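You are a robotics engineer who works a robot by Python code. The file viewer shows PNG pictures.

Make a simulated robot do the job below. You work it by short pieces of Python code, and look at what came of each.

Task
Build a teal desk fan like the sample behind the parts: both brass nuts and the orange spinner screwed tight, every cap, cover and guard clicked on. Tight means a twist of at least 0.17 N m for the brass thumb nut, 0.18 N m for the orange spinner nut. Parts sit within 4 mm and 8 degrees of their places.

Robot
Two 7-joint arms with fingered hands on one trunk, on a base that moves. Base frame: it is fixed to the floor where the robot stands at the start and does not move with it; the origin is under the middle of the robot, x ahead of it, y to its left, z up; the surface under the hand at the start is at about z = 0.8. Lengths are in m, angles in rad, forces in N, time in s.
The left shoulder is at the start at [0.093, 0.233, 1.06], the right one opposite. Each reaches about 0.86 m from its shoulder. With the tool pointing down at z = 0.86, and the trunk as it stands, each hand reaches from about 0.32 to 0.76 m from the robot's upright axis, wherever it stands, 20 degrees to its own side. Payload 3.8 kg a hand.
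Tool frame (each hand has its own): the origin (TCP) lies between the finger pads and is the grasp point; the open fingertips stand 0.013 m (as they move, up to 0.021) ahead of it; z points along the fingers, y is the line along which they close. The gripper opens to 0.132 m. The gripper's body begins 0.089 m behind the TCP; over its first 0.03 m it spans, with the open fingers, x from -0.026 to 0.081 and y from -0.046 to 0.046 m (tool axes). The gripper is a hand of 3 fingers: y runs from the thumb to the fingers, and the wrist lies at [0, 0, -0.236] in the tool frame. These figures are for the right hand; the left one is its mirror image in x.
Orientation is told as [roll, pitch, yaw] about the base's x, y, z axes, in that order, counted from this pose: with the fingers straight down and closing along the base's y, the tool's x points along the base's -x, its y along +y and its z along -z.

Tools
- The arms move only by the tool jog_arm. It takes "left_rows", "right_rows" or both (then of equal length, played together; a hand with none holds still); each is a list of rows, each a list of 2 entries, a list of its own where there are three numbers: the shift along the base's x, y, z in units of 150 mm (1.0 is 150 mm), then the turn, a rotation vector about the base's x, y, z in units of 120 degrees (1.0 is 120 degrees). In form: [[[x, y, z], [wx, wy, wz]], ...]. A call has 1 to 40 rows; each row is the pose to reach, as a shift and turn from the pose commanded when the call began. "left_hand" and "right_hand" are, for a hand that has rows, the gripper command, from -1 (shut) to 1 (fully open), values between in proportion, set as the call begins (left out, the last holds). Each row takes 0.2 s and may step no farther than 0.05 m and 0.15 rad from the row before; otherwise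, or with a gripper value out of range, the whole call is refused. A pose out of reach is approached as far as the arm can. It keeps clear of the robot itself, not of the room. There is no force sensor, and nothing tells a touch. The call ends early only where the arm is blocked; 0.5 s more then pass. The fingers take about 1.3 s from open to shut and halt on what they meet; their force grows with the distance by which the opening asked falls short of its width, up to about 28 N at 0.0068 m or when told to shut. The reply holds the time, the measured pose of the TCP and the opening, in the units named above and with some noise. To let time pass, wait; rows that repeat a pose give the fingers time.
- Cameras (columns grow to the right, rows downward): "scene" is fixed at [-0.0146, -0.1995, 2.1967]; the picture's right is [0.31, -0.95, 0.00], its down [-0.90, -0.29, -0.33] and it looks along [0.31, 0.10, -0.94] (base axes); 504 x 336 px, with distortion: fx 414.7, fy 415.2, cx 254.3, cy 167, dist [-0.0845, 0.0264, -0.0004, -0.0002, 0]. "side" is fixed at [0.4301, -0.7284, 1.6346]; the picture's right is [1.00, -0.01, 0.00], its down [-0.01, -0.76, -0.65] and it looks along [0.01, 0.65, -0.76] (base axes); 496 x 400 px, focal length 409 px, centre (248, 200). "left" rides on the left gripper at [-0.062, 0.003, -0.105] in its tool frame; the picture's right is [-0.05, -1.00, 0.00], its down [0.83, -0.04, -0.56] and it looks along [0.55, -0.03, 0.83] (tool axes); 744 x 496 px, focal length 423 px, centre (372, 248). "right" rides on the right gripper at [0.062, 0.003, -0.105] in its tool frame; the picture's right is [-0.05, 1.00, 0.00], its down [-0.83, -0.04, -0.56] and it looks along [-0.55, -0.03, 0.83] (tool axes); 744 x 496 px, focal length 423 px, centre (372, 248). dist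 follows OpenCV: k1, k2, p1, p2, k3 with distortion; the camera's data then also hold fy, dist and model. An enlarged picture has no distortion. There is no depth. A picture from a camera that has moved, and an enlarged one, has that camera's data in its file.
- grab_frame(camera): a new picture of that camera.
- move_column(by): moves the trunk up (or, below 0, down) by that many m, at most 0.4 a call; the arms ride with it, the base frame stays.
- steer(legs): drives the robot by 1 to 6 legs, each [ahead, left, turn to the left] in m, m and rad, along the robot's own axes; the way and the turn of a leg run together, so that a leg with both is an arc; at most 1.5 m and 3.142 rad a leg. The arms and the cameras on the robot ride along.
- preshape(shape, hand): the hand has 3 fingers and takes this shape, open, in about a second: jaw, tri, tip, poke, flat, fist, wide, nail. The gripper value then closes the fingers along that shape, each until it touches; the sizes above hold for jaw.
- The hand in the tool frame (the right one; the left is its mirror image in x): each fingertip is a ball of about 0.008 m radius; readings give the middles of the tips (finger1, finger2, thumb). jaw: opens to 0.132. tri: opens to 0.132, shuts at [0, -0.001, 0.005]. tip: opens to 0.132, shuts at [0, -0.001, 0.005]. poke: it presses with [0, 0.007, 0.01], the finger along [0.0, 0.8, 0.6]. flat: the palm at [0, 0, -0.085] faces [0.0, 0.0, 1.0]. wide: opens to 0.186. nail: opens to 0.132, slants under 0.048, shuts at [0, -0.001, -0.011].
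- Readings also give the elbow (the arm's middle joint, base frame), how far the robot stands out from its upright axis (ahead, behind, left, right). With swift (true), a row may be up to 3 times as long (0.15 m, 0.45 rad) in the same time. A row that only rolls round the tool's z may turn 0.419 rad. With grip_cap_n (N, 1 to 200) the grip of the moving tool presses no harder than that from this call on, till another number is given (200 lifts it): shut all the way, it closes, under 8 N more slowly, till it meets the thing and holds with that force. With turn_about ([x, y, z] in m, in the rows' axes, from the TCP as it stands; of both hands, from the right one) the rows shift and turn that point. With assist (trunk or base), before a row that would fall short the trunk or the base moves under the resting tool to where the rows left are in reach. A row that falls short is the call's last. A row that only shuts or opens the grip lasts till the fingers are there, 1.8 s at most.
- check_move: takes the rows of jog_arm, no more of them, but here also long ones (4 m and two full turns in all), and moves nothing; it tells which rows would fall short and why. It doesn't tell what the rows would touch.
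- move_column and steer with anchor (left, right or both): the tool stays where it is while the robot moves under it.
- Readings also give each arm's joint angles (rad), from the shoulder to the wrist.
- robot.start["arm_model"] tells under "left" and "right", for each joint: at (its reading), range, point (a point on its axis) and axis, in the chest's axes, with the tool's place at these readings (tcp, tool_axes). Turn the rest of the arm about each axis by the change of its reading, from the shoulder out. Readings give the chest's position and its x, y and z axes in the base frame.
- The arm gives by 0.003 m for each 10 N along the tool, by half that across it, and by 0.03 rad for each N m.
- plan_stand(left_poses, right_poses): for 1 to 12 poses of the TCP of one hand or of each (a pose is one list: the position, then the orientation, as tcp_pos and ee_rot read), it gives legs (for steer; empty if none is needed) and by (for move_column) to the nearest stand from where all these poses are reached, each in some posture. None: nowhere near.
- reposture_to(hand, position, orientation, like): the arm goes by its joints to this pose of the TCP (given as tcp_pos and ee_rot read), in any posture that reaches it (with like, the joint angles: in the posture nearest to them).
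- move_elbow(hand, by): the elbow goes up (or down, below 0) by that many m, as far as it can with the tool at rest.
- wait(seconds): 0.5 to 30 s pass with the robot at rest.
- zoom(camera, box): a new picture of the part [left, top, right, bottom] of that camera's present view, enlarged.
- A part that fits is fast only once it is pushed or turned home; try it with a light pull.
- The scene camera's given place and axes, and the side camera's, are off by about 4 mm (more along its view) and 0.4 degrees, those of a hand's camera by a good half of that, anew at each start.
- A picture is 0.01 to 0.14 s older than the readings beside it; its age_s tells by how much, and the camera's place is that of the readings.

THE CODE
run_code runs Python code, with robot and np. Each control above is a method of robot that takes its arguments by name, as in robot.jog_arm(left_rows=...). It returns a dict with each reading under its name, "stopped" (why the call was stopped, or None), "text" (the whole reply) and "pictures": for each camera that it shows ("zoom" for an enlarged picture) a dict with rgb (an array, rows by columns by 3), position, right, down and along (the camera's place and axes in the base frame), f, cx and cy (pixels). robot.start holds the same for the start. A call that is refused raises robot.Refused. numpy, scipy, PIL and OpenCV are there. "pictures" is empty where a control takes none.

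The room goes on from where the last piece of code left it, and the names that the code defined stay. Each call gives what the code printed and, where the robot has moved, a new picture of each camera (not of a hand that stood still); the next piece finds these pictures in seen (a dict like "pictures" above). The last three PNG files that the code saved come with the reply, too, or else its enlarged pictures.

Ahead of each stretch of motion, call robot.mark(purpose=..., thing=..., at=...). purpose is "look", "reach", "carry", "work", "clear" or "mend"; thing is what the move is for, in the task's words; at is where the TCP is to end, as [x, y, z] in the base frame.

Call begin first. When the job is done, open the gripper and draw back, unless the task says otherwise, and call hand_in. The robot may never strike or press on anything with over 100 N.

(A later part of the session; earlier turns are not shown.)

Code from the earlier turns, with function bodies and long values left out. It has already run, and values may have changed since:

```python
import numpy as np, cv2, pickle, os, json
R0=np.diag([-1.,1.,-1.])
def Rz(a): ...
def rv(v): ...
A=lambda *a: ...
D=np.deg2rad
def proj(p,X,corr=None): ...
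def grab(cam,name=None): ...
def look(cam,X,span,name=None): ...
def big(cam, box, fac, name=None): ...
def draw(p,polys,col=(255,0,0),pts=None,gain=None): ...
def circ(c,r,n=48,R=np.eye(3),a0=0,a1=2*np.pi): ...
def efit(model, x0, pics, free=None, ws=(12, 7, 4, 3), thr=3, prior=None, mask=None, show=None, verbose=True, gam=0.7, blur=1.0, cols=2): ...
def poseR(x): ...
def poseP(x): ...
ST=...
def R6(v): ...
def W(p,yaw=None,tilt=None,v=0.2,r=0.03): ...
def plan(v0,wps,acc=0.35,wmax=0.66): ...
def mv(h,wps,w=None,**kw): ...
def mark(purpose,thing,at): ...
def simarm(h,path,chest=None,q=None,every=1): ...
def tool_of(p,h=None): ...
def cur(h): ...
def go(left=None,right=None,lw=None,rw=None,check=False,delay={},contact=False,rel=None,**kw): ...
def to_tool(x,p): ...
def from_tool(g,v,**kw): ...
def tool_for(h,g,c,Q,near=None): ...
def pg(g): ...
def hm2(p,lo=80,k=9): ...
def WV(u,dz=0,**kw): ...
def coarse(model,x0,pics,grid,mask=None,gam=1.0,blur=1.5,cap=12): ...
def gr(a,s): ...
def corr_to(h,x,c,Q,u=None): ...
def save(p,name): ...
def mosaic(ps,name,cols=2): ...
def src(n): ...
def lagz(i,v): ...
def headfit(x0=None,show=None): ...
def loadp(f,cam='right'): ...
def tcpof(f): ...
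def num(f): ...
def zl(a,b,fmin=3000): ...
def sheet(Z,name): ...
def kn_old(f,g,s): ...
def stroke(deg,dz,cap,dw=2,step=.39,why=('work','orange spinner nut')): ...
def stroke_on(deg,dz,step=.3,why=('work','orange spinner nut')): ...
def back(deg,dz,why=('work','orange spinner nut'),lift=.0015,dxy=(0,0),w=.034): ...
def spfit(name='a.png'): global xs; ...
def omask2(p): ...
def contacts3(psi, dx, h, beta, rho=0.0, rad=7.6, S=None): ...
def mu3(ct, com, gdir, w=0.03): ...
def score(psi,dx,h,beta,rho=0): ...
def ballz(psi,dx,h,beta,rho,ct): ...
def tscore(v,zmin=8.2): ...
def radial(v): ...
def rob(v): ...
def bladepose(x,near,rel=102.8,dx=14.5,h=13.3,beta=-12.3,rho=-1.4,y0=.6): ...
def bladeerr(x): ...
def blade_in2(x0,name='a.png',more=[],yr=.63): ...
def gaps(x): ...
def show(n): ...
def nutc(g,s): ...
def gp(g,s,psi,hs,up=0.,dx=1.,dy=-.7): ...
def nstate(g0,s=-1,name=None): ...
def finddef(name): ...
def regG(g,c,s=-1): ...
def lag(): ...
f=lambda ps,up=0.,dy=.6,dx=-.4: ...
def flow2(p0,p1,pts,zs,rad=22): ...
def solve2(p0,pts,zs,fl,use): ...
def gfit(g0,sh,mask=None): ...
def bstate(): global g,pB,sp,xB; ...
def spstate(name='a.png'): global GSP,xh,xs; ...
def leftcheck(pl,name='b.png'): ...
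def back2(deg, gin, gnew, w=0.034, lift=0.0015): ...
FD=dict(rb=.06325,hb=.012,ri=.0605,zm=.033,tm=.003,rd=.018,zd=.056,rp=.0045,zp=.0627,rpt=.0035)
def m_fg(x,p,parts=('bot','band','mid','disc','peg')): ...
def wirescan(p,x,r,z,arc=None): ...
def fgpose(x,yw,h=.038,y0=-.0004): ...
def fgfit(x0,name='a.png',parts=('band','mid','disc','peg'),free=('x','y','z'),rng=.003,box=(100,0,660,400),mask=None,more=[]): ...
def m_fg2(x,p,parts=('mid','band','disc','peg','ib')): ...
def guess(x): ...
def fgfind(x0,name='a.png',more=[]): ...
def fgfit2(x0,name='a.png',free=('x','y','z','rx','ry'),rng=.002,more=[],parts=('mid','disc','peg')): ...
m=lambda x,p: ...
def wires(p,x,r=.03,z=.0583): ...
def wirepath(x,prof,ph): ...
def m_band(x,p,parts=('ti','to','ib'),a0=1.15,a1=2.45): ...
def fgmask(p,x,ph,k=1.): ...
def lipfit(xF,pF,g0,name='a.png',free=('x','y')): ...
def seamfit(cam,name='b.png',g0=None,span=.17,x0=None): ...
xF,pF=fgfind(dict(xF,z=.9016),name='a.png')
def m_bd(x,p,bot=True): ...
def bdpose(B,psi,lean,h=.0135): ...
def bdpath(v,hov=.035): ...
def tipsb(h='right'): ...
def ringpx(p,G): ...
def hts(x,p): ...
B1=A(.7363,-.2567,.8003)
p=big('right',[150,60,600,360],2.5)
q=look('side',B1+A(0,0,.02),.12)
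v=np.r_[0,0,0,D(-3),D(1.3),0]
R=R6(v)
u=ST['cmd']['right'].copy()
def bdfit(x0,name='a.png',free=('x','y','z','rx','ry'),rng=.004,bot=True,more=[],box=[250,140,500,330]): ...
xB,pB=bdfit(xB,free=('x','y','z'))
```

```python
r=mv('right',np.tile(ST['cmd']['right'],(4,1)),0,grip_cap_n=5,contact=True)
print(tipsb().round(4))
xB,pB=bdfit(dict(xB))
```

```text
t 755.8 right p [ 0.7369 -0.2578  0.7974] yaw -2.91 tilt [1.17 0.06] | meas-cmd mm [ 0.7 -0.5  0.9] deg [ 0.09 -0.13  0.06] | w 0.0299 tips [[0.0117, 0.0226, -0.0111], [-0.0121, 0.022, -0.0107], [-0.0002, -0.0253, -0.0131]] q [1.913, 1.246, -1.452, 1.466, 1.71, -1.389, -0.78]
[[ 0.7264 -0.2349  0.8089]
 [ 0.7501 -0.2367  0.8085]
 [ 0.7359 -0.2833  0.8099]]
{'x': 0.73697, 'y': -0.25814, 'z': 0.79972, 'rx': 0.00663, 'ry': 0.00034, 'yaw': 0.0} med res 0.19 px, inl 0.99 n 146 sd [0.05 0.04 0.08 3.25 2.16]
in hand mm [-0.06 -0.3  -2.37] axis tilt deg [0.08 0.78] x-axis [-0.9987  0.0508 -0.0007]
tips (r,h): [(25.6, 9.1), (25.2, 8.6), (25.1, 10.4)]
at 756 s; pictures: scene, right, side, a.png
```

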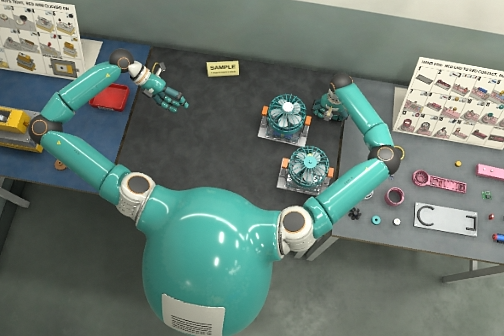

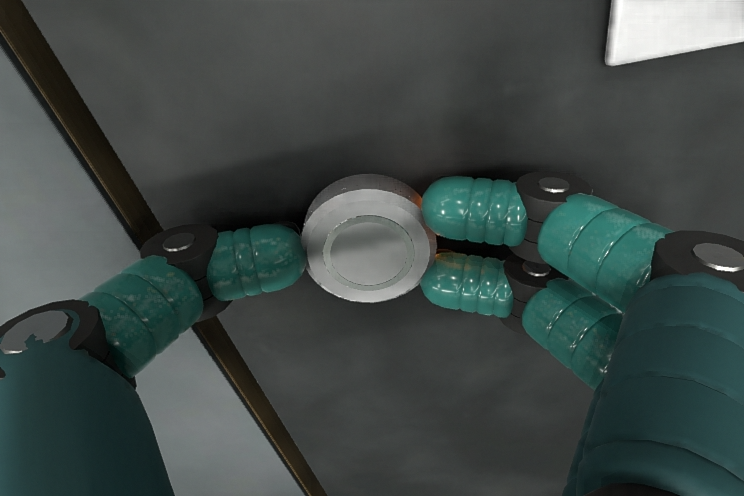

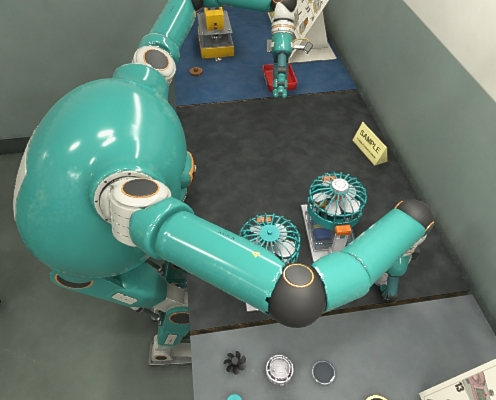

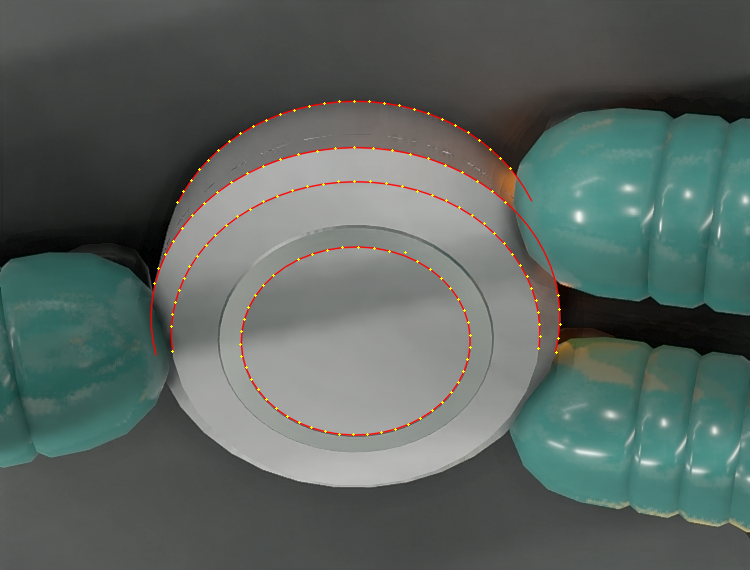

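```python
u=ST['cmd']['right'].copy(); piv=u[:3]+R6(u)@A(0,.022,-.011)
v=u.copy(); v[4]+=D(2.1); v[:3]=piv-R6(v)@A(0,.022,-.011)+A(0,0,-.0004)
mv('right',[WV(v,v=.01)],contact=True)
xB,pB=bdfit(dict(xB),name=None,rng=.002); GB=to_tool(xB,pB)
mark('carry','white badge',A(.4757,-.2397,.96))
mv('right',[WV(v,.006,v=.02,r=.002),WV(v,.02,v=.04)]); ST['con']['right']=False
xB,pB=bdfit(from_tool(GB,cur('right')),rng=.002)
```

```text
t 756.6 right p [ 0.7368 -0.2572  0.797 ] yaw -2.84 tilt [3.32 0.21] | meas-cmd mm [ 0.6 -0.4  1.7] deg [ 0.16 -0.08  0.21] | w 0.0292 tips [[0.0126, 0.0206, -0.0115], [-0.0127, 0.0204, -0.0108], [-0.0002, -0.0253, -0.0131]] q [1.948, 1.269, -1.492, 1.468, 1.766, -1.353, -0.808]
{'x': 0.7369, 'y': -0.2578, 'z': 0.79966, 'rx': 0.02627, 'ry': 0.0069, 'yaw': 0.0} med res 0.20 px, inl 0.99 n 141 sd [0.05 0.04 0.08 3.22 2.15]
in hand mm [-0.09 -0.45 -2.69] axis tilt deg [-0.1   1.82] x-axis [-0.9988  0.0493  0.0033]
tips (r,h): [(24.3, 9.4), (24.1, 8.8), (25.2, 9.6)]
t 757.7 right p [ 0.7363 -0.2571  0.8153] yaw -2.96 tilt [3.4  0.09] | meas-cmd mm [ 0.2 -1.  -0. ] deg [ 0.17 -0.01  0.37] | w 0.0291 tips [[0.0126, 0.0206, -0.0115], [-0.0127, 0.0204, -0.0108], [-0.0002, -0.0253, -0.0131]] q [1.97, 1.279, -1.475, 1.47, 1.778, -1.391, -0.808]
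{'x': 0.73632, 'y': -0.25768, 'z': 0.81777, 'yaw': -0.00207, 'rx': 0.04022, 'ry': 0.00608} med res 0.21 px, inl 0.98 n 140 sd [0.05 0.04 0.08 3.24 2.19]
in hand mm [-0.04 -0.47 -2.51] axis tilt deg [-0.2   1.11] x-axis [-0.9988  0.0493  0.0044]
tips (r,h): [(24.4, 9.4), (24.3, 8.7), (25.0, 10.1)]
at 758 s; pictures: scene, right, side, a.png
```

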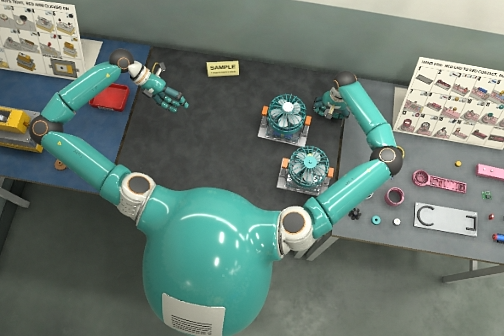

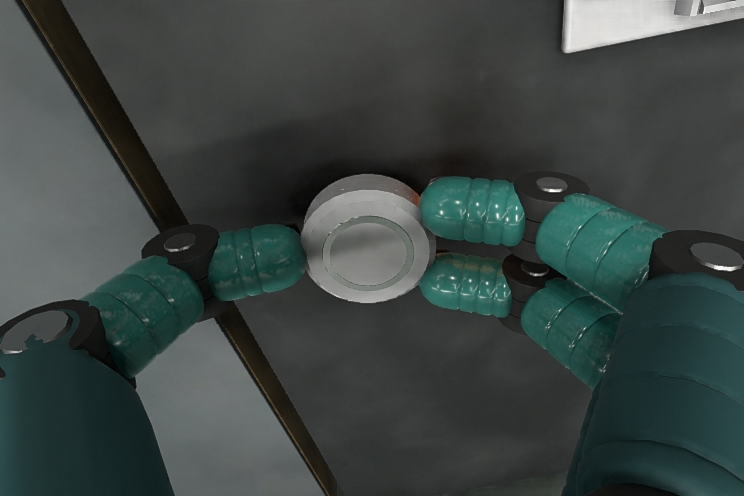

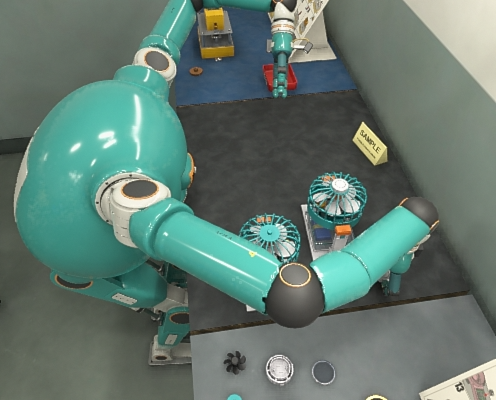

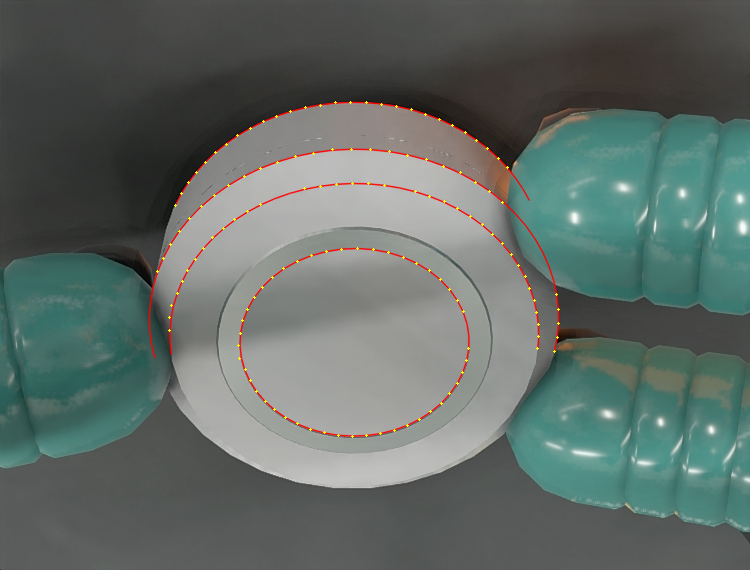

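```python
GB=to_tool(xB,pB); PEG=A(.4757,-.2403,.9618)
def bd_at(c,psi,tilt=(0,0)):
    Q0=Rz(D(psi))@R0@GB[1]; yaw=np.arctan2(Q0[1,0],Q0[0,0])
    return tool_for('right',GB,c,rv([tilt[0],tilt[1],0])@Rz(yaw),near=D(psi))
for psi in (-3,-30):
    vh=bd_at(PEG+A(0,0,.028),psi); print(vh)
    wps=[W(A(.728,-.266,.935),v=.22,r=.04),W(A(.66,-.274,1.0),vh[3],vh[4:],v=.24,r=.04),W(A(.505,-.247,1.003),v=.22,r=.02),WV(vh,v=.1)]
    P=go(right=wps+[WV(vh,-.035,v=.05)],check=True)['right']; simarm('right',P[-3:])
```

```text
[ 0.4757 -0.2398  0.9873 -0.0524  0.0191 -0.0045]
15 rows: every row is in reach
right fingertips at the last pose, as now bent (base frame): [[0.465, -0.218, 0.964], [0.489, -0.219, 0.964], [0.474, -0.264, 0.965]]
[ 0.476 -0.24   0.969] -3 [ 2.3   1.73 -1.22  2.4   2.13 -1.66 -0.19] err 0.0000 0.000 [ 0.38 -0.52  1.16]
[ 0.476 -0.24   0.959] -3 [ 2.25  1.73 -1.2   2.42  2.11 -1.64 -0.18] err 0.0000 0.000 [ 0.38 -0.53  1.15]
[ 0.476 -0.24   0.952] -3 [ 2.21  1.73 -1.18  2.43  2.09 -1.63 -0.18] err 0.0000 0.000 [ 0.38 -0.53  1.15]
[ 0.4759 -0.2398  0.9873 -0.5236  0.015  -0.0127]
16 rows: every row is in reach
right fingertips at the last pose, as now bent (base frame): [[0.476, -0.215, 0.964], [0.497, -0.227, 0.964], [0.463, -0.261, 0.965]]
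[ 0.476 -0.24   0.968] -30 [ 2.31  1.73 -1.24  2.4   2.13 -1.65  0.29] err 0.0000 0.000 [ 0.38 -0.52  1.16]
[ 0.476 -0.24   0.959] -30 [ 2.26  1.73 -1.21  2.42  2.1  -1.64  0.29] err 0.0000 0.000 [ 0.38 -0.53  1.16]
[ 0.476 -0.24   0.952] -30 [ 2.22  1.73 -1.19  2.43  2.09 -1.63  0.3 ] err 0.0000 0.000 [ 0.38 -0.53  1.15]
at 758 s; pictures: scene, side
```

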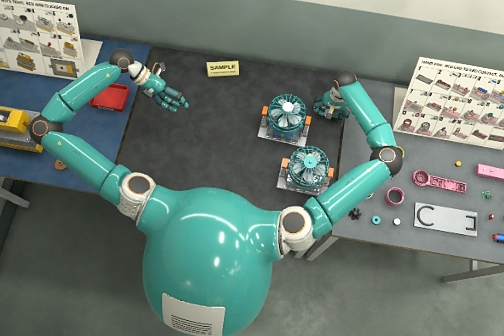

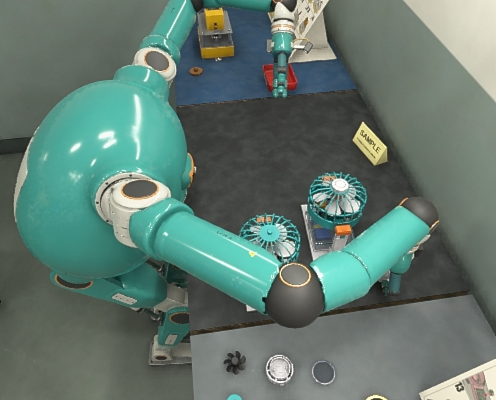

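```python
vh=bd_at(PEG+A(.014,-.002,.030),-3)
wps=[W(A(.728,-.266,.935),v=.22,r=.04),W(A(.66,-.274,1.0),vh[3],vh[4:],v=.24,r=.04),W(A(.54,-.252,1.002),v=.22,r=.025),WV(vh,v=.14)]
mv('right',wps)
xB,pB=bdfit(from_tool(GB,cur('right')),rng=.002,name=None); GB=to_tool(xB,pB)
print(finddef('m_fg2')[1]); p=big('right',[100,0,650,400],2); save(draw(p,m_fg2(dict(xF),p,('mid','disc','peg')),(255,0,0)),'a.png')
```

```text
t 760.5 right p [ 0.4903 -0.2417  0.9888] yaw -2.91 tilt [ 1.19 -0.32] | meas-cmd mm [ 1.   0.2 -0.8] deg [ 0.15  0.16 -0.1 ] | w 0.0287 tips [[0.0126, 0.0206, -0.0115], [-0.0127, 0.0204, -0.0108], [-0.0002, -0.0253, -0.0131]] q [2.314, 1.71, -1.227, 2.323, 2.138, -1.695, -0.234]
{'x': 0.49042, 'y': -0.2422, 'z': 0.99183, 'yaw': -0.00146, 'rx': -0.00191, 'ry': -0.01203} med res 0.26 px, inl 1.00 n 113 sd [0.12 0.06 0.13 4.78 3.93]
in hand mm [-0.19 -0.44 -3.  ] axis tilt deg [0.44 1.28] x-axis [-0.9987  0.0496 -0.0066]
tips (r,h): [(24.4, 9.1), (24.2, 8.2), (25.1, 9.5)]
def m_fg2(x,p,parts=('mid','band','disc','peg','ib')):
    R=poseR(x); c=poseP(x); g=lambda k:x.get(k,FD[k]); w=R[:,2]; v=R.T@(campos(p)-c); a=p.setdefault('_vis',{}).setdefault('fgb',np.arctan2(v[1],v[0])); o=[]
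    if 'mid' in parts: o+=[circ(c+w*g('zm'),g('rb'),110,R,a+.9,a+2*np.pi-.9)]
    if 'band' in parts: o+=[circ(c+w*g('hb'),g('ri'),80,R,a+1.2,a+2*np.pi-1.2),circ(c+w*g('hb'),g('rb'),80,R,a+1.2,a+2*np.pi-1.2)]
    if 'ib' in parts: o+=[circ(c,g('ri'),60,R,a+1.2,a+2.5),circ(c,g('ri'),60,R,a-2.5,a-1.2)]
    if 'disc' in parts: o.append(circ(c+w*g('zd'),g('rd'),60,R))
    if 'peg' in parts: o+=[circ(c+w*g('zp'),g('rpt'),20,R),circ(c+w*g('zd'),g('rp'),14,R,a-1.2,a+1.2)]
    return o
at 760 s; pictures: scene, right, side, a.png
```

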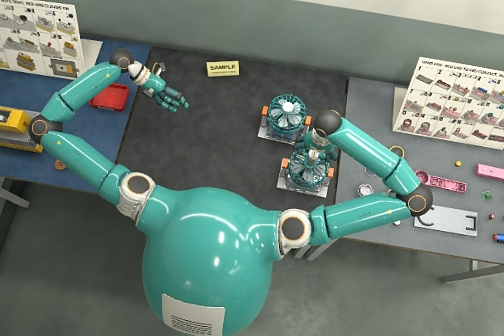

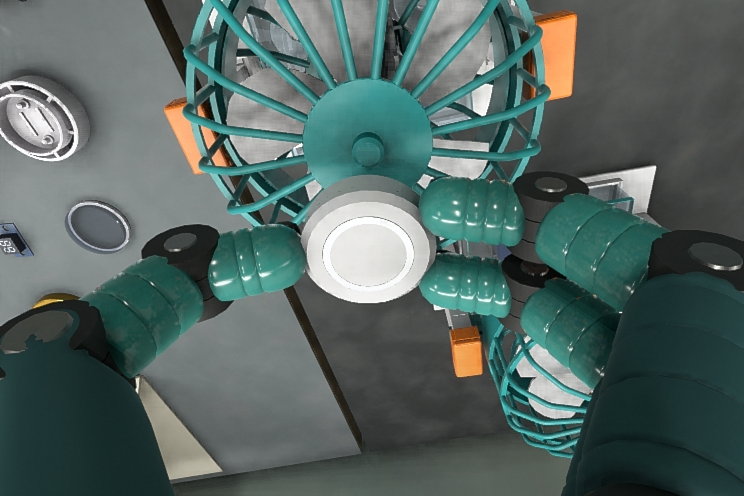

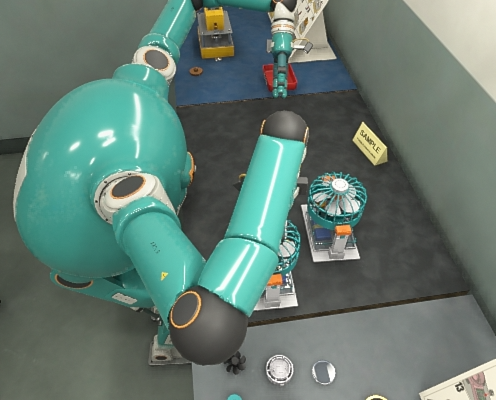

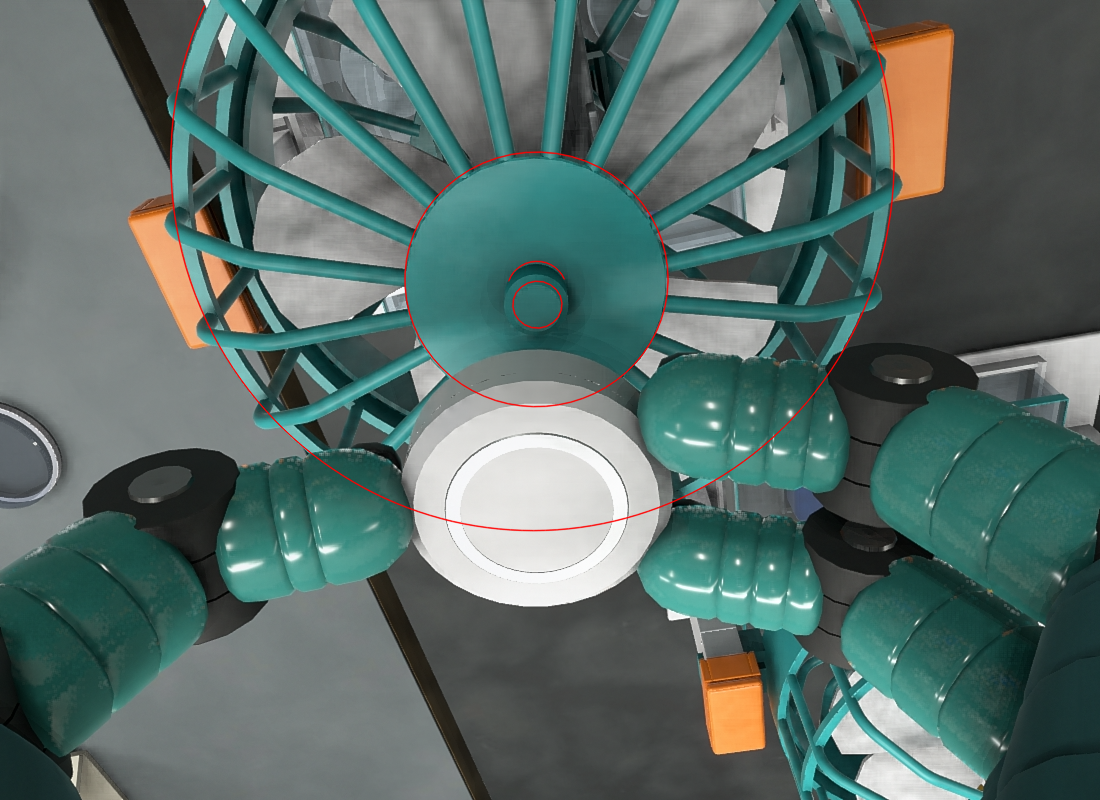

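```python
def handmask(p,xb):
    m=np.zeros(p['rgb'].shape[:2],np.uint8); c=poseP(xb); R=poseR(xb)
    uv=proj(p,np.vstack([circ(c,.0185,32,R),circ(c+R[:,2]*.011,.0185,32,R)])); cv2.fillConvexPoly(m,cv2.convexHull(uv.astype(np.int32)),1)
    tp,Rt=tool_of(p)
    for t in ST['r']['right_fingertips']:
        t=np.array(t); s=np.sign(t[1])
        for a,b in ((t,t+A(0,s*.028,-.008)),(t+A(0,s*.028,-.008),t+A(0,s*.045,-.04))):
            q=proj(p,np.array([tp+Rt@a,tp+Rt@b])); cv2.line(m,tuple(q[0].astype(int)),tuple(q[1].astype(int)),1,int(.024*p['f']/.105))
    return m>0
def pegfit(xg0,parts=('mid','disc','peg'),name='a.png'):
    p=big('right',[130,0,620,330],2.5); sh=[]
    xb=from_tool(GB,cur('right')); xb=efit(m_bd,xb,[p],free=['x','y','z'],ws=(5,4,3),thr=1,mask=hm2,verbose=False)
    mk=handmask(p,xb); m=lambda x,p:m_fg2(x,p,parts)
    x=coarse(m,xg0,[p],dict(x=gr(.002,.0002),y=gr(.002,.0002),z=gr(.002,.0005)),lambda p:mk,gam=1.)
    x=efit(m,x,[p],free=['x','y','z','rx','ry'],ws=(5,4,3,3),gam=1.,mask=lambda p:mk,show=sh,prior=dict(rx=.02,ry=.02,z=.003))
    d=poseR(x).T@(poseP(xb)-poseP(x)-poseR(x)[:,2]*FD['zd']); d=Rz(x['yaw'])@d
    print('badge bottom - disc top mm',(d*1000).round(2),'tilt badge',np.degrees([xb['rx'],xb['ry']]).round(2),'guard',np.degrees([x['rx'],x['ry']]).round(2)); pg(to_tool(xb,p))
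    if name: save(draw(sh[0],m_bd(xb,p),(0,0,255)),name)
    return x,xb,d
xG,xB,d=pegfit(dict(xF),name=None)
Q=rv([xG['rx'],xG['ry'],0])@Rz(xB['yaw']); c=poseP(xG)+poseR(xG)[:,2]*(FD['zp']+.003)
u=corr_to('right',xB,c,Q,u=ST['cmd']['right']); print(u)
mv('right',[WV(u,.008,v=.06,r=.005),WV(u,v=.04)])
xG,xB,d=pegfit(xG,parts=('mid','disc'))
grab('left'); pl=big('left',[650,10,744,170],6); save(pl['rgb'],'b.png')
```

```text
{'x': 0.47629, 'y': -0.24047, 'z': 0.90155, 'yaw': -0.03581, 'rx': -0.00175, 'ry': 0.00183} med res 0.58 px, inl 0.77 n 128 sd [0.12 0.04 0.07 0.96 2.04]
badge bottom - disc top mm [13.92 -1.88 30.21] tilt badge [-0.11 -0.69] guard [-0.1  0.1]
in hand mm [-0.13 -0.44 -3.1 ] axis tilt deg [0.44 1.28] x-axis [-0.9987  0.0496 -0.0066]
[ 0.4763 -0.2398  0.9679 -0.051   0.0209  0.0083]
t 761.5 right p [ 0.4763 -0.2398  0.9679] yaw -2.89 tilt [1.14 0.52] | meas-cmd mm [-0.1  0.   0.1] deg [ 0.11 -0.24  0.17] | w 0.0287 tips [[0.0126, 0.0206, -0.0115], [-0.0127, 0.0204, -0.0108], [-0.0002, -0.0253, -0.0131]] q [2.281, 1.719, -1.236, 2.391, 2.126, -1.651, -0.199]
{'x': 0.47622, 'y': -0.24099, 'z': 0.90143, 'yaw': -0.03581, 'rx': 0.0037, 'ry': -0.00423} med res 0.21 px, inl 0.86 n 73 sd [0.06 0.05 0.07 1.25 0.86]
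badge bottom - disc top mm [0.48 0.9  9.31] tilt badge [-0.16  0.15] guard [ 0.21 -0.24]
in hand mm [-0.15 -0.44 -3.08] axis tilt deg [0.44 1.28] x-axis [-0.9987  0.0496 -0.0066]
at 762 s; pictures: scene, right, side, a.png, b.png
```

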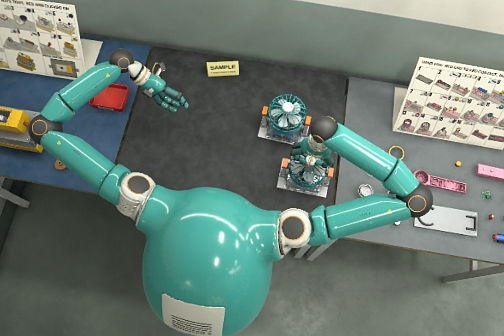

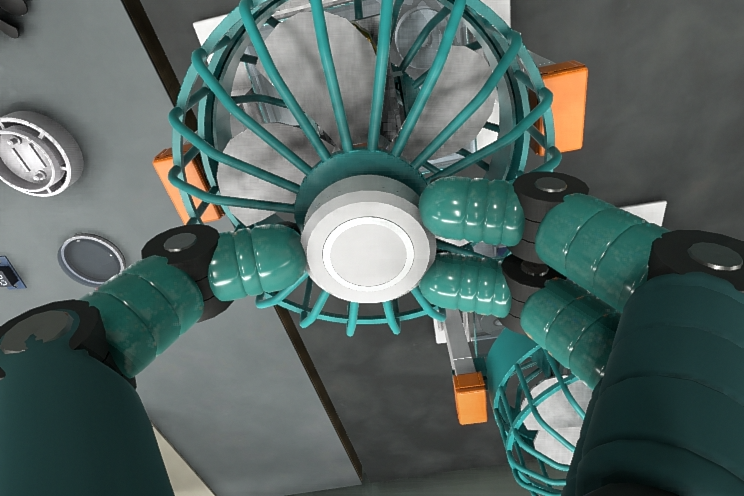

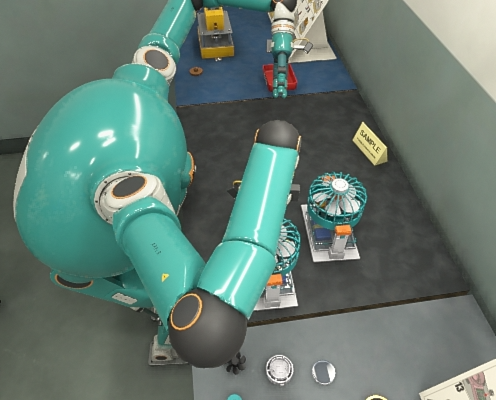

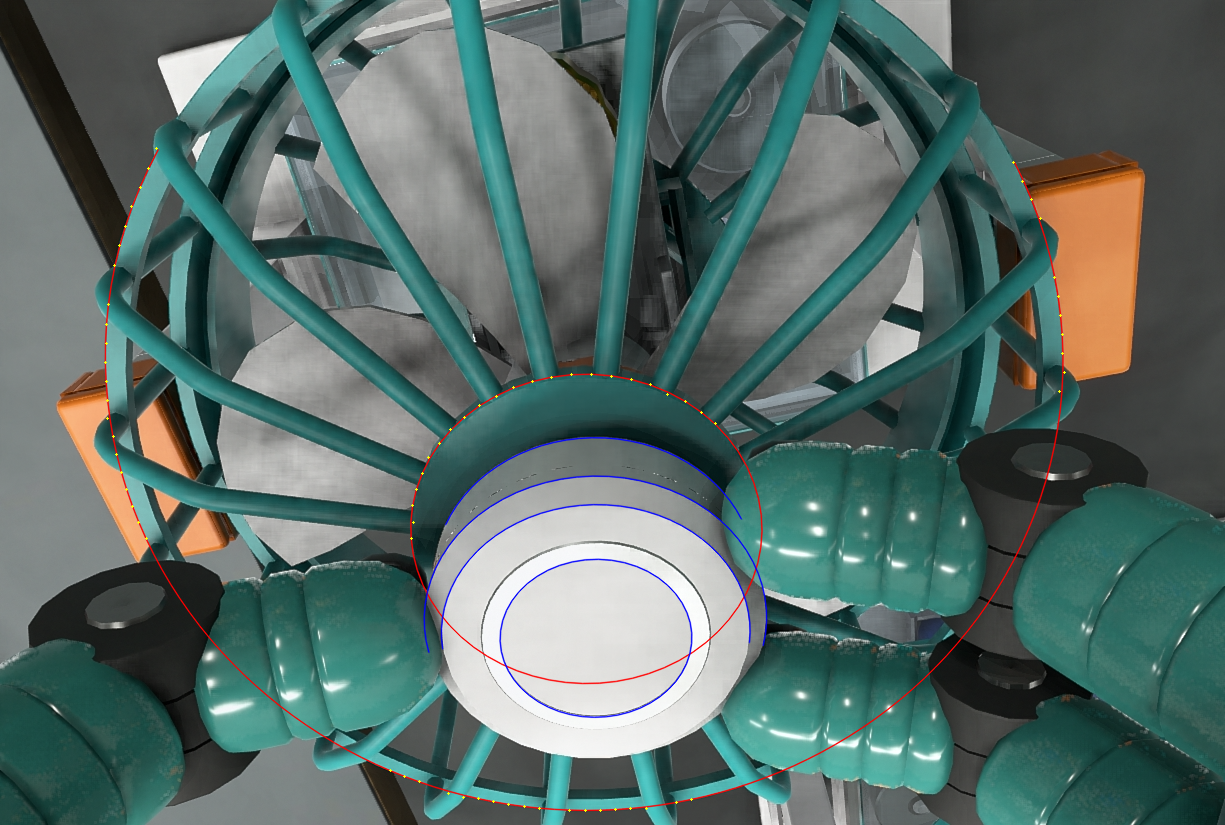

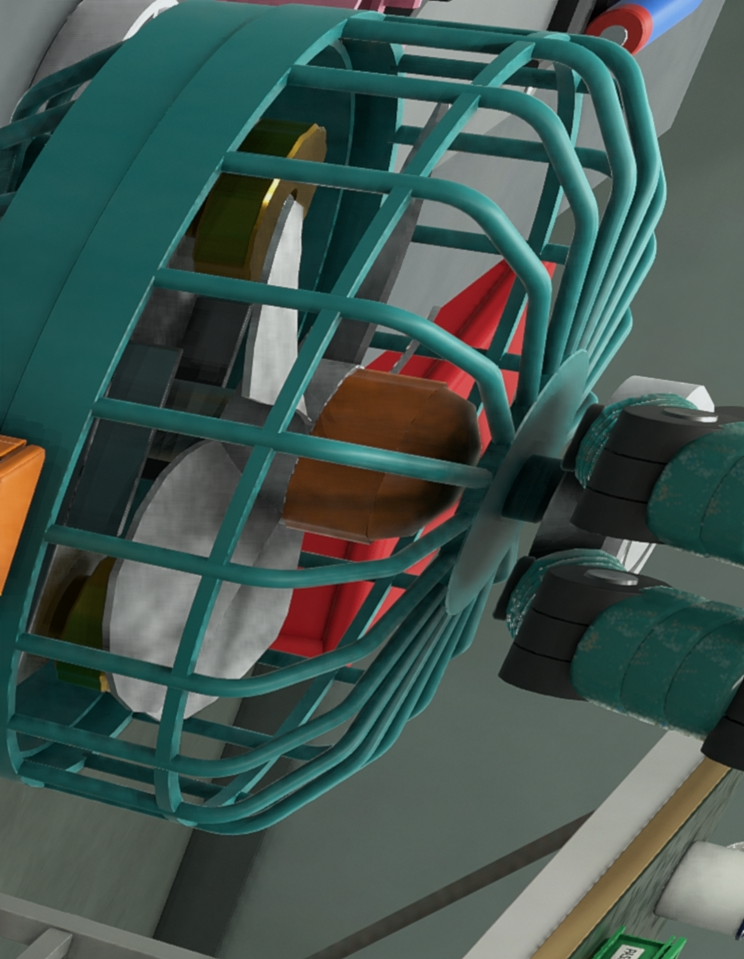

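```python
u=ST['cmd']['right']+A(-.0003,-.0006,0,0,D(.15),-D(.2))
mv('right',[WV(u,-.0015,v=.02,r=.001),WV(u,-.0075,v=.015)],contact=True)
xG,xB,d=pegfit(xG,parts=('mid','disc'))
grab('left'); pl=big('left',[650,10,744,170],6); save(pl['rgb'],'b.png')
```

```text
t 762.6 right p [ 0.4771 -0.2398  0.9615] yaw -2.78 tilt [1.13 0.14] | meas-cmd mm [1.2 0.7 1.1] deg [ 0.12 -0.16 -0.19] | w 0.0287 tips [[0.0126, 0.0206, -0.0115], [-0.0127, 0.0204, -0.0108], [-0.0002, -0.0253, -0.0131]] q [2.264, 1.731, -1.241, 2.412, 2.103, -1.628, -0.199]
{'x': 0.47732, 'y': -0.24056, 'z': 0.90237, 'yaw': -0.03581, 'rx': 0.00067, 'ry': 0.0007} med res 0.19 px, inl 0.96 n 56 sd [0.07 0.04 0.06 1.33 1.17]
badge bottom - disc top mm [-0.17  0.32  2.31] tilt badge [-0.17 -0.24] guard [0.04 0.04]
in hand mm [-0.06 -0.43 -3.39] axis tilt deg [0.44 1.28] x-axis [-0.9987  0.0496 -0.0066]
at 763 s; pictures: scene, right, side, a.png, b.png
```

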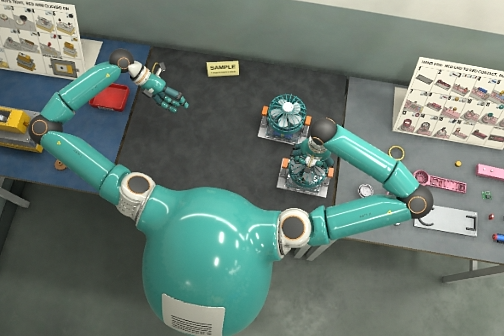

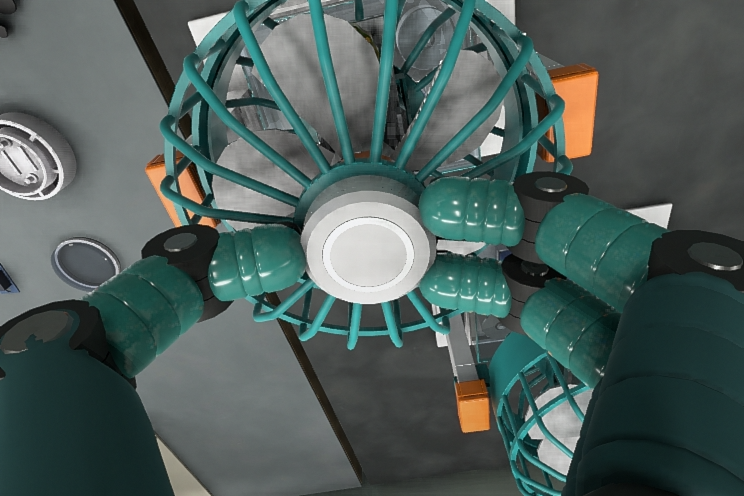

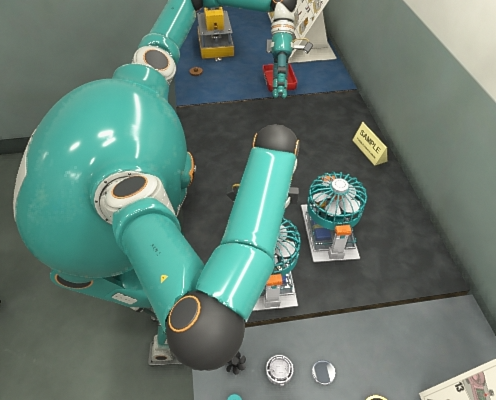

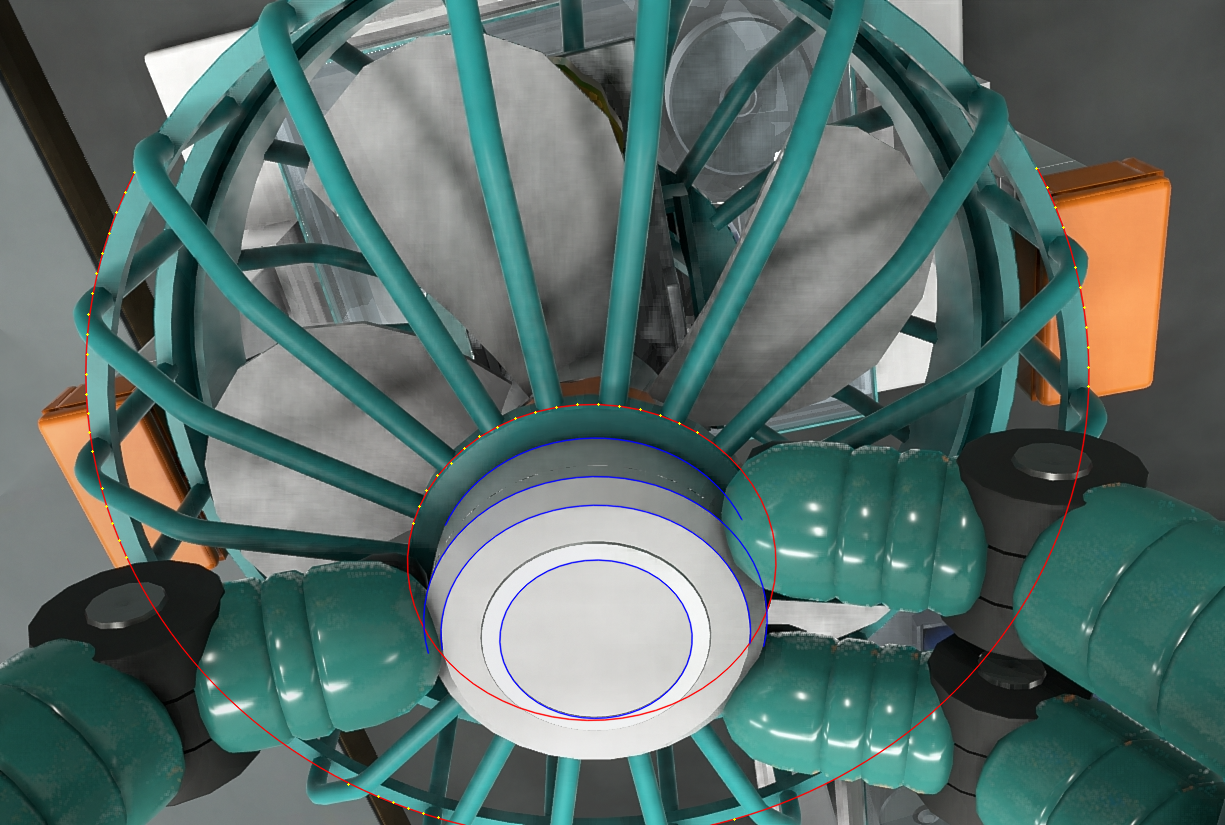

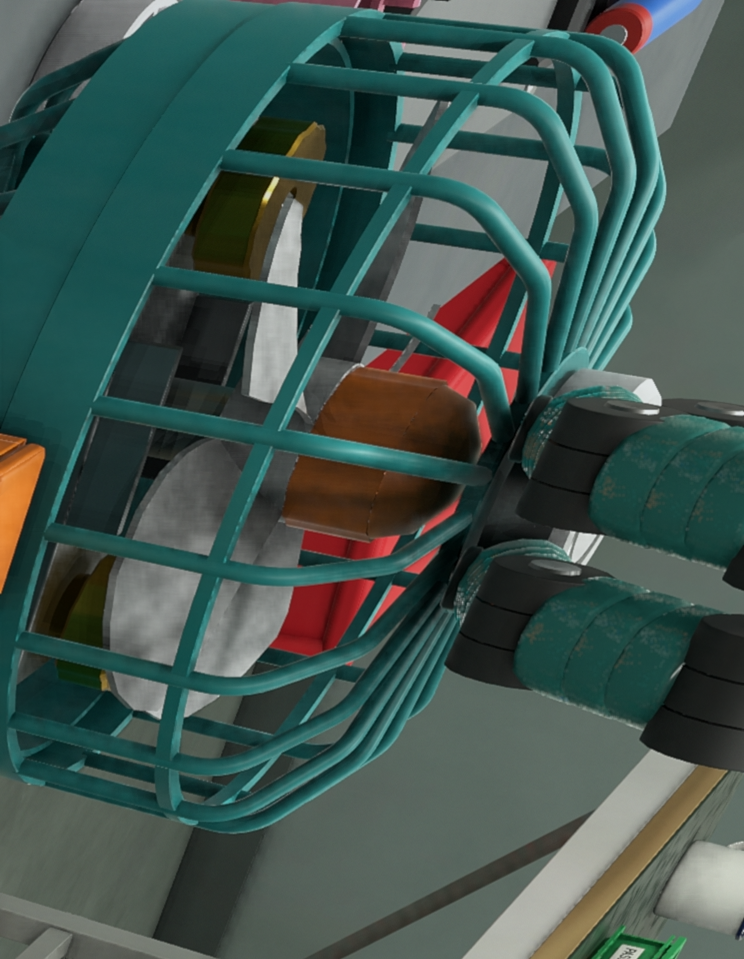

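```python
u=ST['cmd']['right'].copy(); mark('reach','white badge',u+A(0,0,.011,0,0,0))
mv('right',np.vstack([u,u,plan(u,[WV(u,.018,v=.06)])]),.044,grip_cap_n=200); ST['con']['right']=False
def onfan(xg0,xb0,name='a.png',fb=('x','y','z','rx','ry')):
    p=big('right',[130,0,620,330],2.5); sh=[]
    xb=coarse(m_bd,xb0,[p],dict(x=gr(.002,.0002),y=gr(.002,.0002),z=gr(.003,.0005)),hm2,gam=1.)
    xb=efit(m_bd,xb,[p],free=list(fb),ws=(5,4,3),thr=1,mask=hm2,verbose=False,gam=1.,prior=dict(rx=.05,ry=.05))
    mk=handmask(p,xb); m=lambda x,p:m_fg2(x,p,('mid','disc'))
    x=coarse(m,xg0,[p],dict(x=gr(.002,.0002),y=gr(.002,.0002),z=gr(.002,.0005)),lambda p:mk,gam=1.)
    x=efit(m,x,[p],free=['x','y','z','rx','ry'],ws=(5,4,3,3),gam=1.,mask=lambda p:mk,show=sh,prior=dict(rx=.02,ry=.02,z=.003))
    d=Rz(x['yaw'])@poseR(x).T@(poseP(xb)-poseP(x)-poseR(x)[:,2]*FD['zd'])
    print('badge bottom - disc top mm',(d*1000).round(2),'tilt badge',np.degrees([xb['rx'],xb['ry']]).round(2),'guard',np.degrees([x['rx'],x['ry']]).round(2)); pg(to_tool(xb,p)); hts(xb,p)
    if name: save(draw(sh[0],m_bd(xb,p),(0,0,255)),name)
    return x,xb,d
xG,xB,d=onfan(xG,xB)
grab('left'); pl=big('left',[650,10,744,170],6); save(pl['rgb'],'b.png')
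```

```text
t 764.7 right p [ 0.476  -0.2402  0.9783] yaw -2.87 tilt [1.24 0.28] | meas-cmd mm [ 0.1  0.9 -0.2] deg [ 0.09 -0.18 -0.17] | w 0.0428 tips [[0.0119, 0.0295, -0.0114], [-0.0112, 0.0308, -0.0119], [-0.0001, -0.031, -0.0118]] q [2.295, 1.719, -1.211, 2.379, 2.149, -1.674, -0.197]
{'x': 0.47635, 'y': -0.24129, 'z': 0.90099, 'yaw': -0.03581, 'rx': 0.00486, 'ry': 0.00034} med res 0.44 px, inl 0.84 n 90 sd [0.06 0.05 0.07 1.68 1.18]
badge bottom - disc top mm [0.18 0.2  2.25] tilt badge [ 0.11 -0.85] guard [0.28 0.02]
in hand mm [-0.73 -1.45 14.86] axis tilt deg [1.18 1.08] x-axis [-0.9985  0.0515 -0.0197]
tips (r,h): [(32.8, 27.1), (33.6, 27.1), (30.0, 26.1)]
at 765 s; pictures: scene, right, side, a.png, b.png
```

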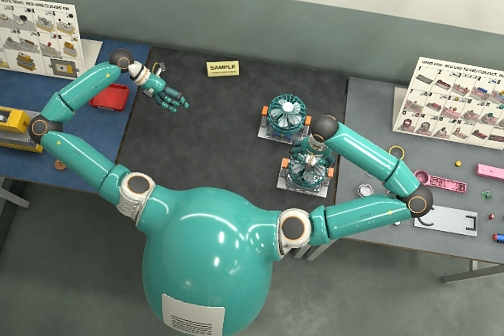

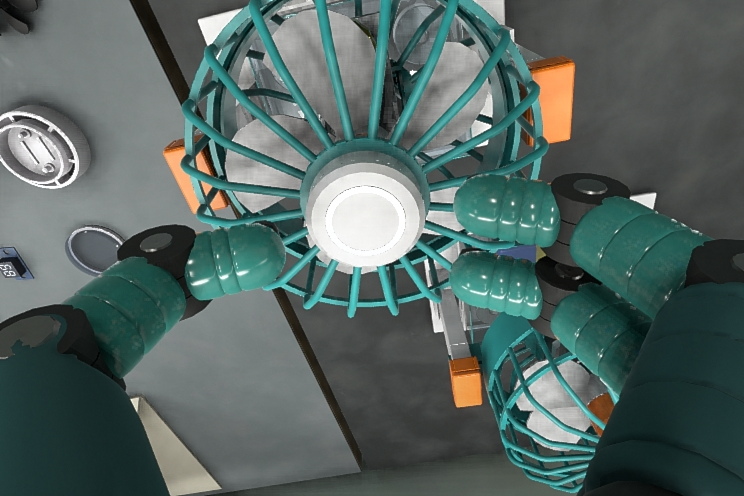

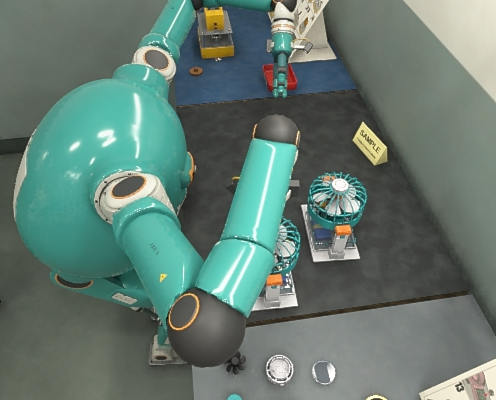

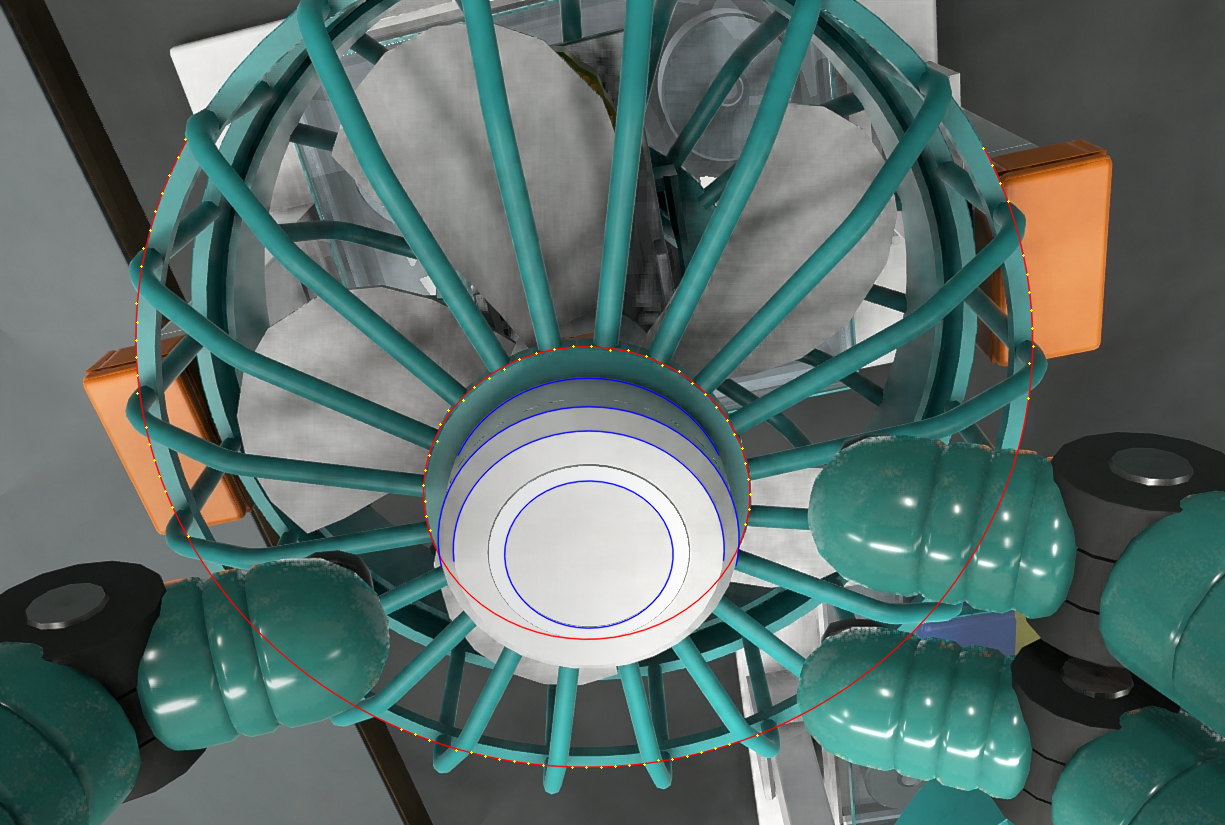

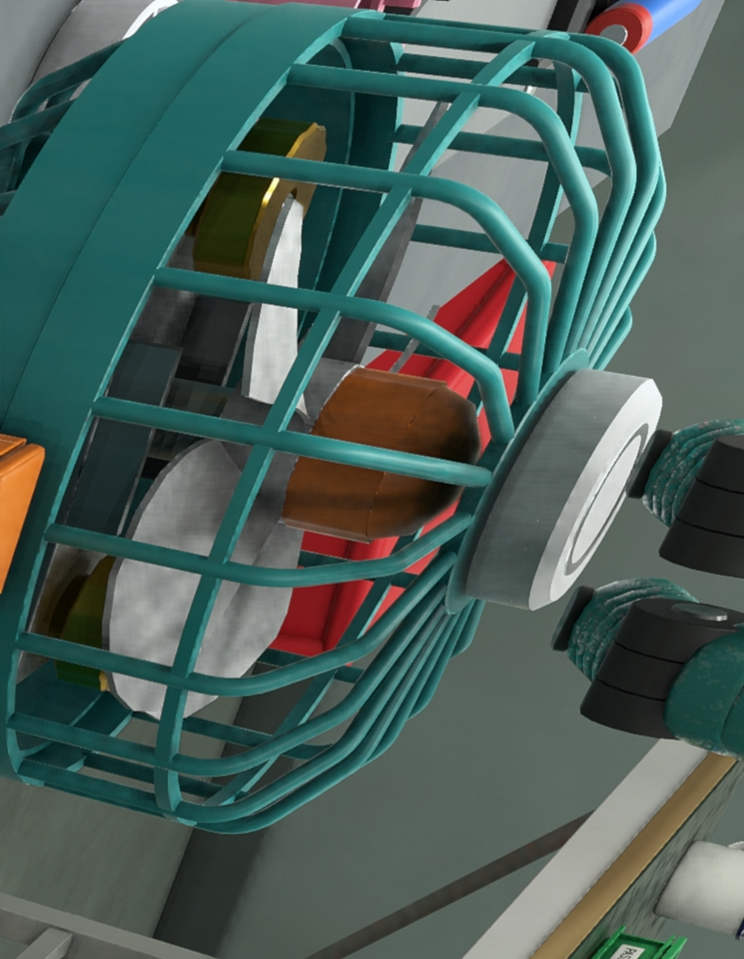

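```python
u=ST['cmd']['right'].copy(); v=u+A(.0006,-.003,0,0,0,0)
mark('work','white badge',v+A(0,0,-.009,0,0,0))
mv('right',np.vstack([u,u+(v-u)*.5,v,plan(v,[WV(v,-.006,v=.03,r=.001),WV(v,-.015,v=.015)])]),.005,contact=True)
print(tipsb().round(4))
grab('left'); pl=big('left',[650,10,744,170],6); save(pl['rgb'],'b.png')
```

```text
t 767.7 right p [ 0.4764 -0.242   0.9693] yaw -2.87 tilt [ 1.22 -0.1 ] | meas-cmd mm [-0.2  1.3  6. ] deg [ 0.   -0.02 -0.38] | w 0.0065 tips [[0.0115, 0.0099, -0.0118], [-0.0117, 0.01, -0.0105], [0.0, -0.012, -0.0127]] q [2.265, 1.738, -1.215, 2.396, 2.122, -1.651, -0.209]
[[ 0.4654 -0.2318  0.9813]
 [ 0.4886 -0.2328  0.98  ]
 [ 0.4758 -0.2542  0.9818]]
at 768 s; pictures: scene, right, side, b.png
```

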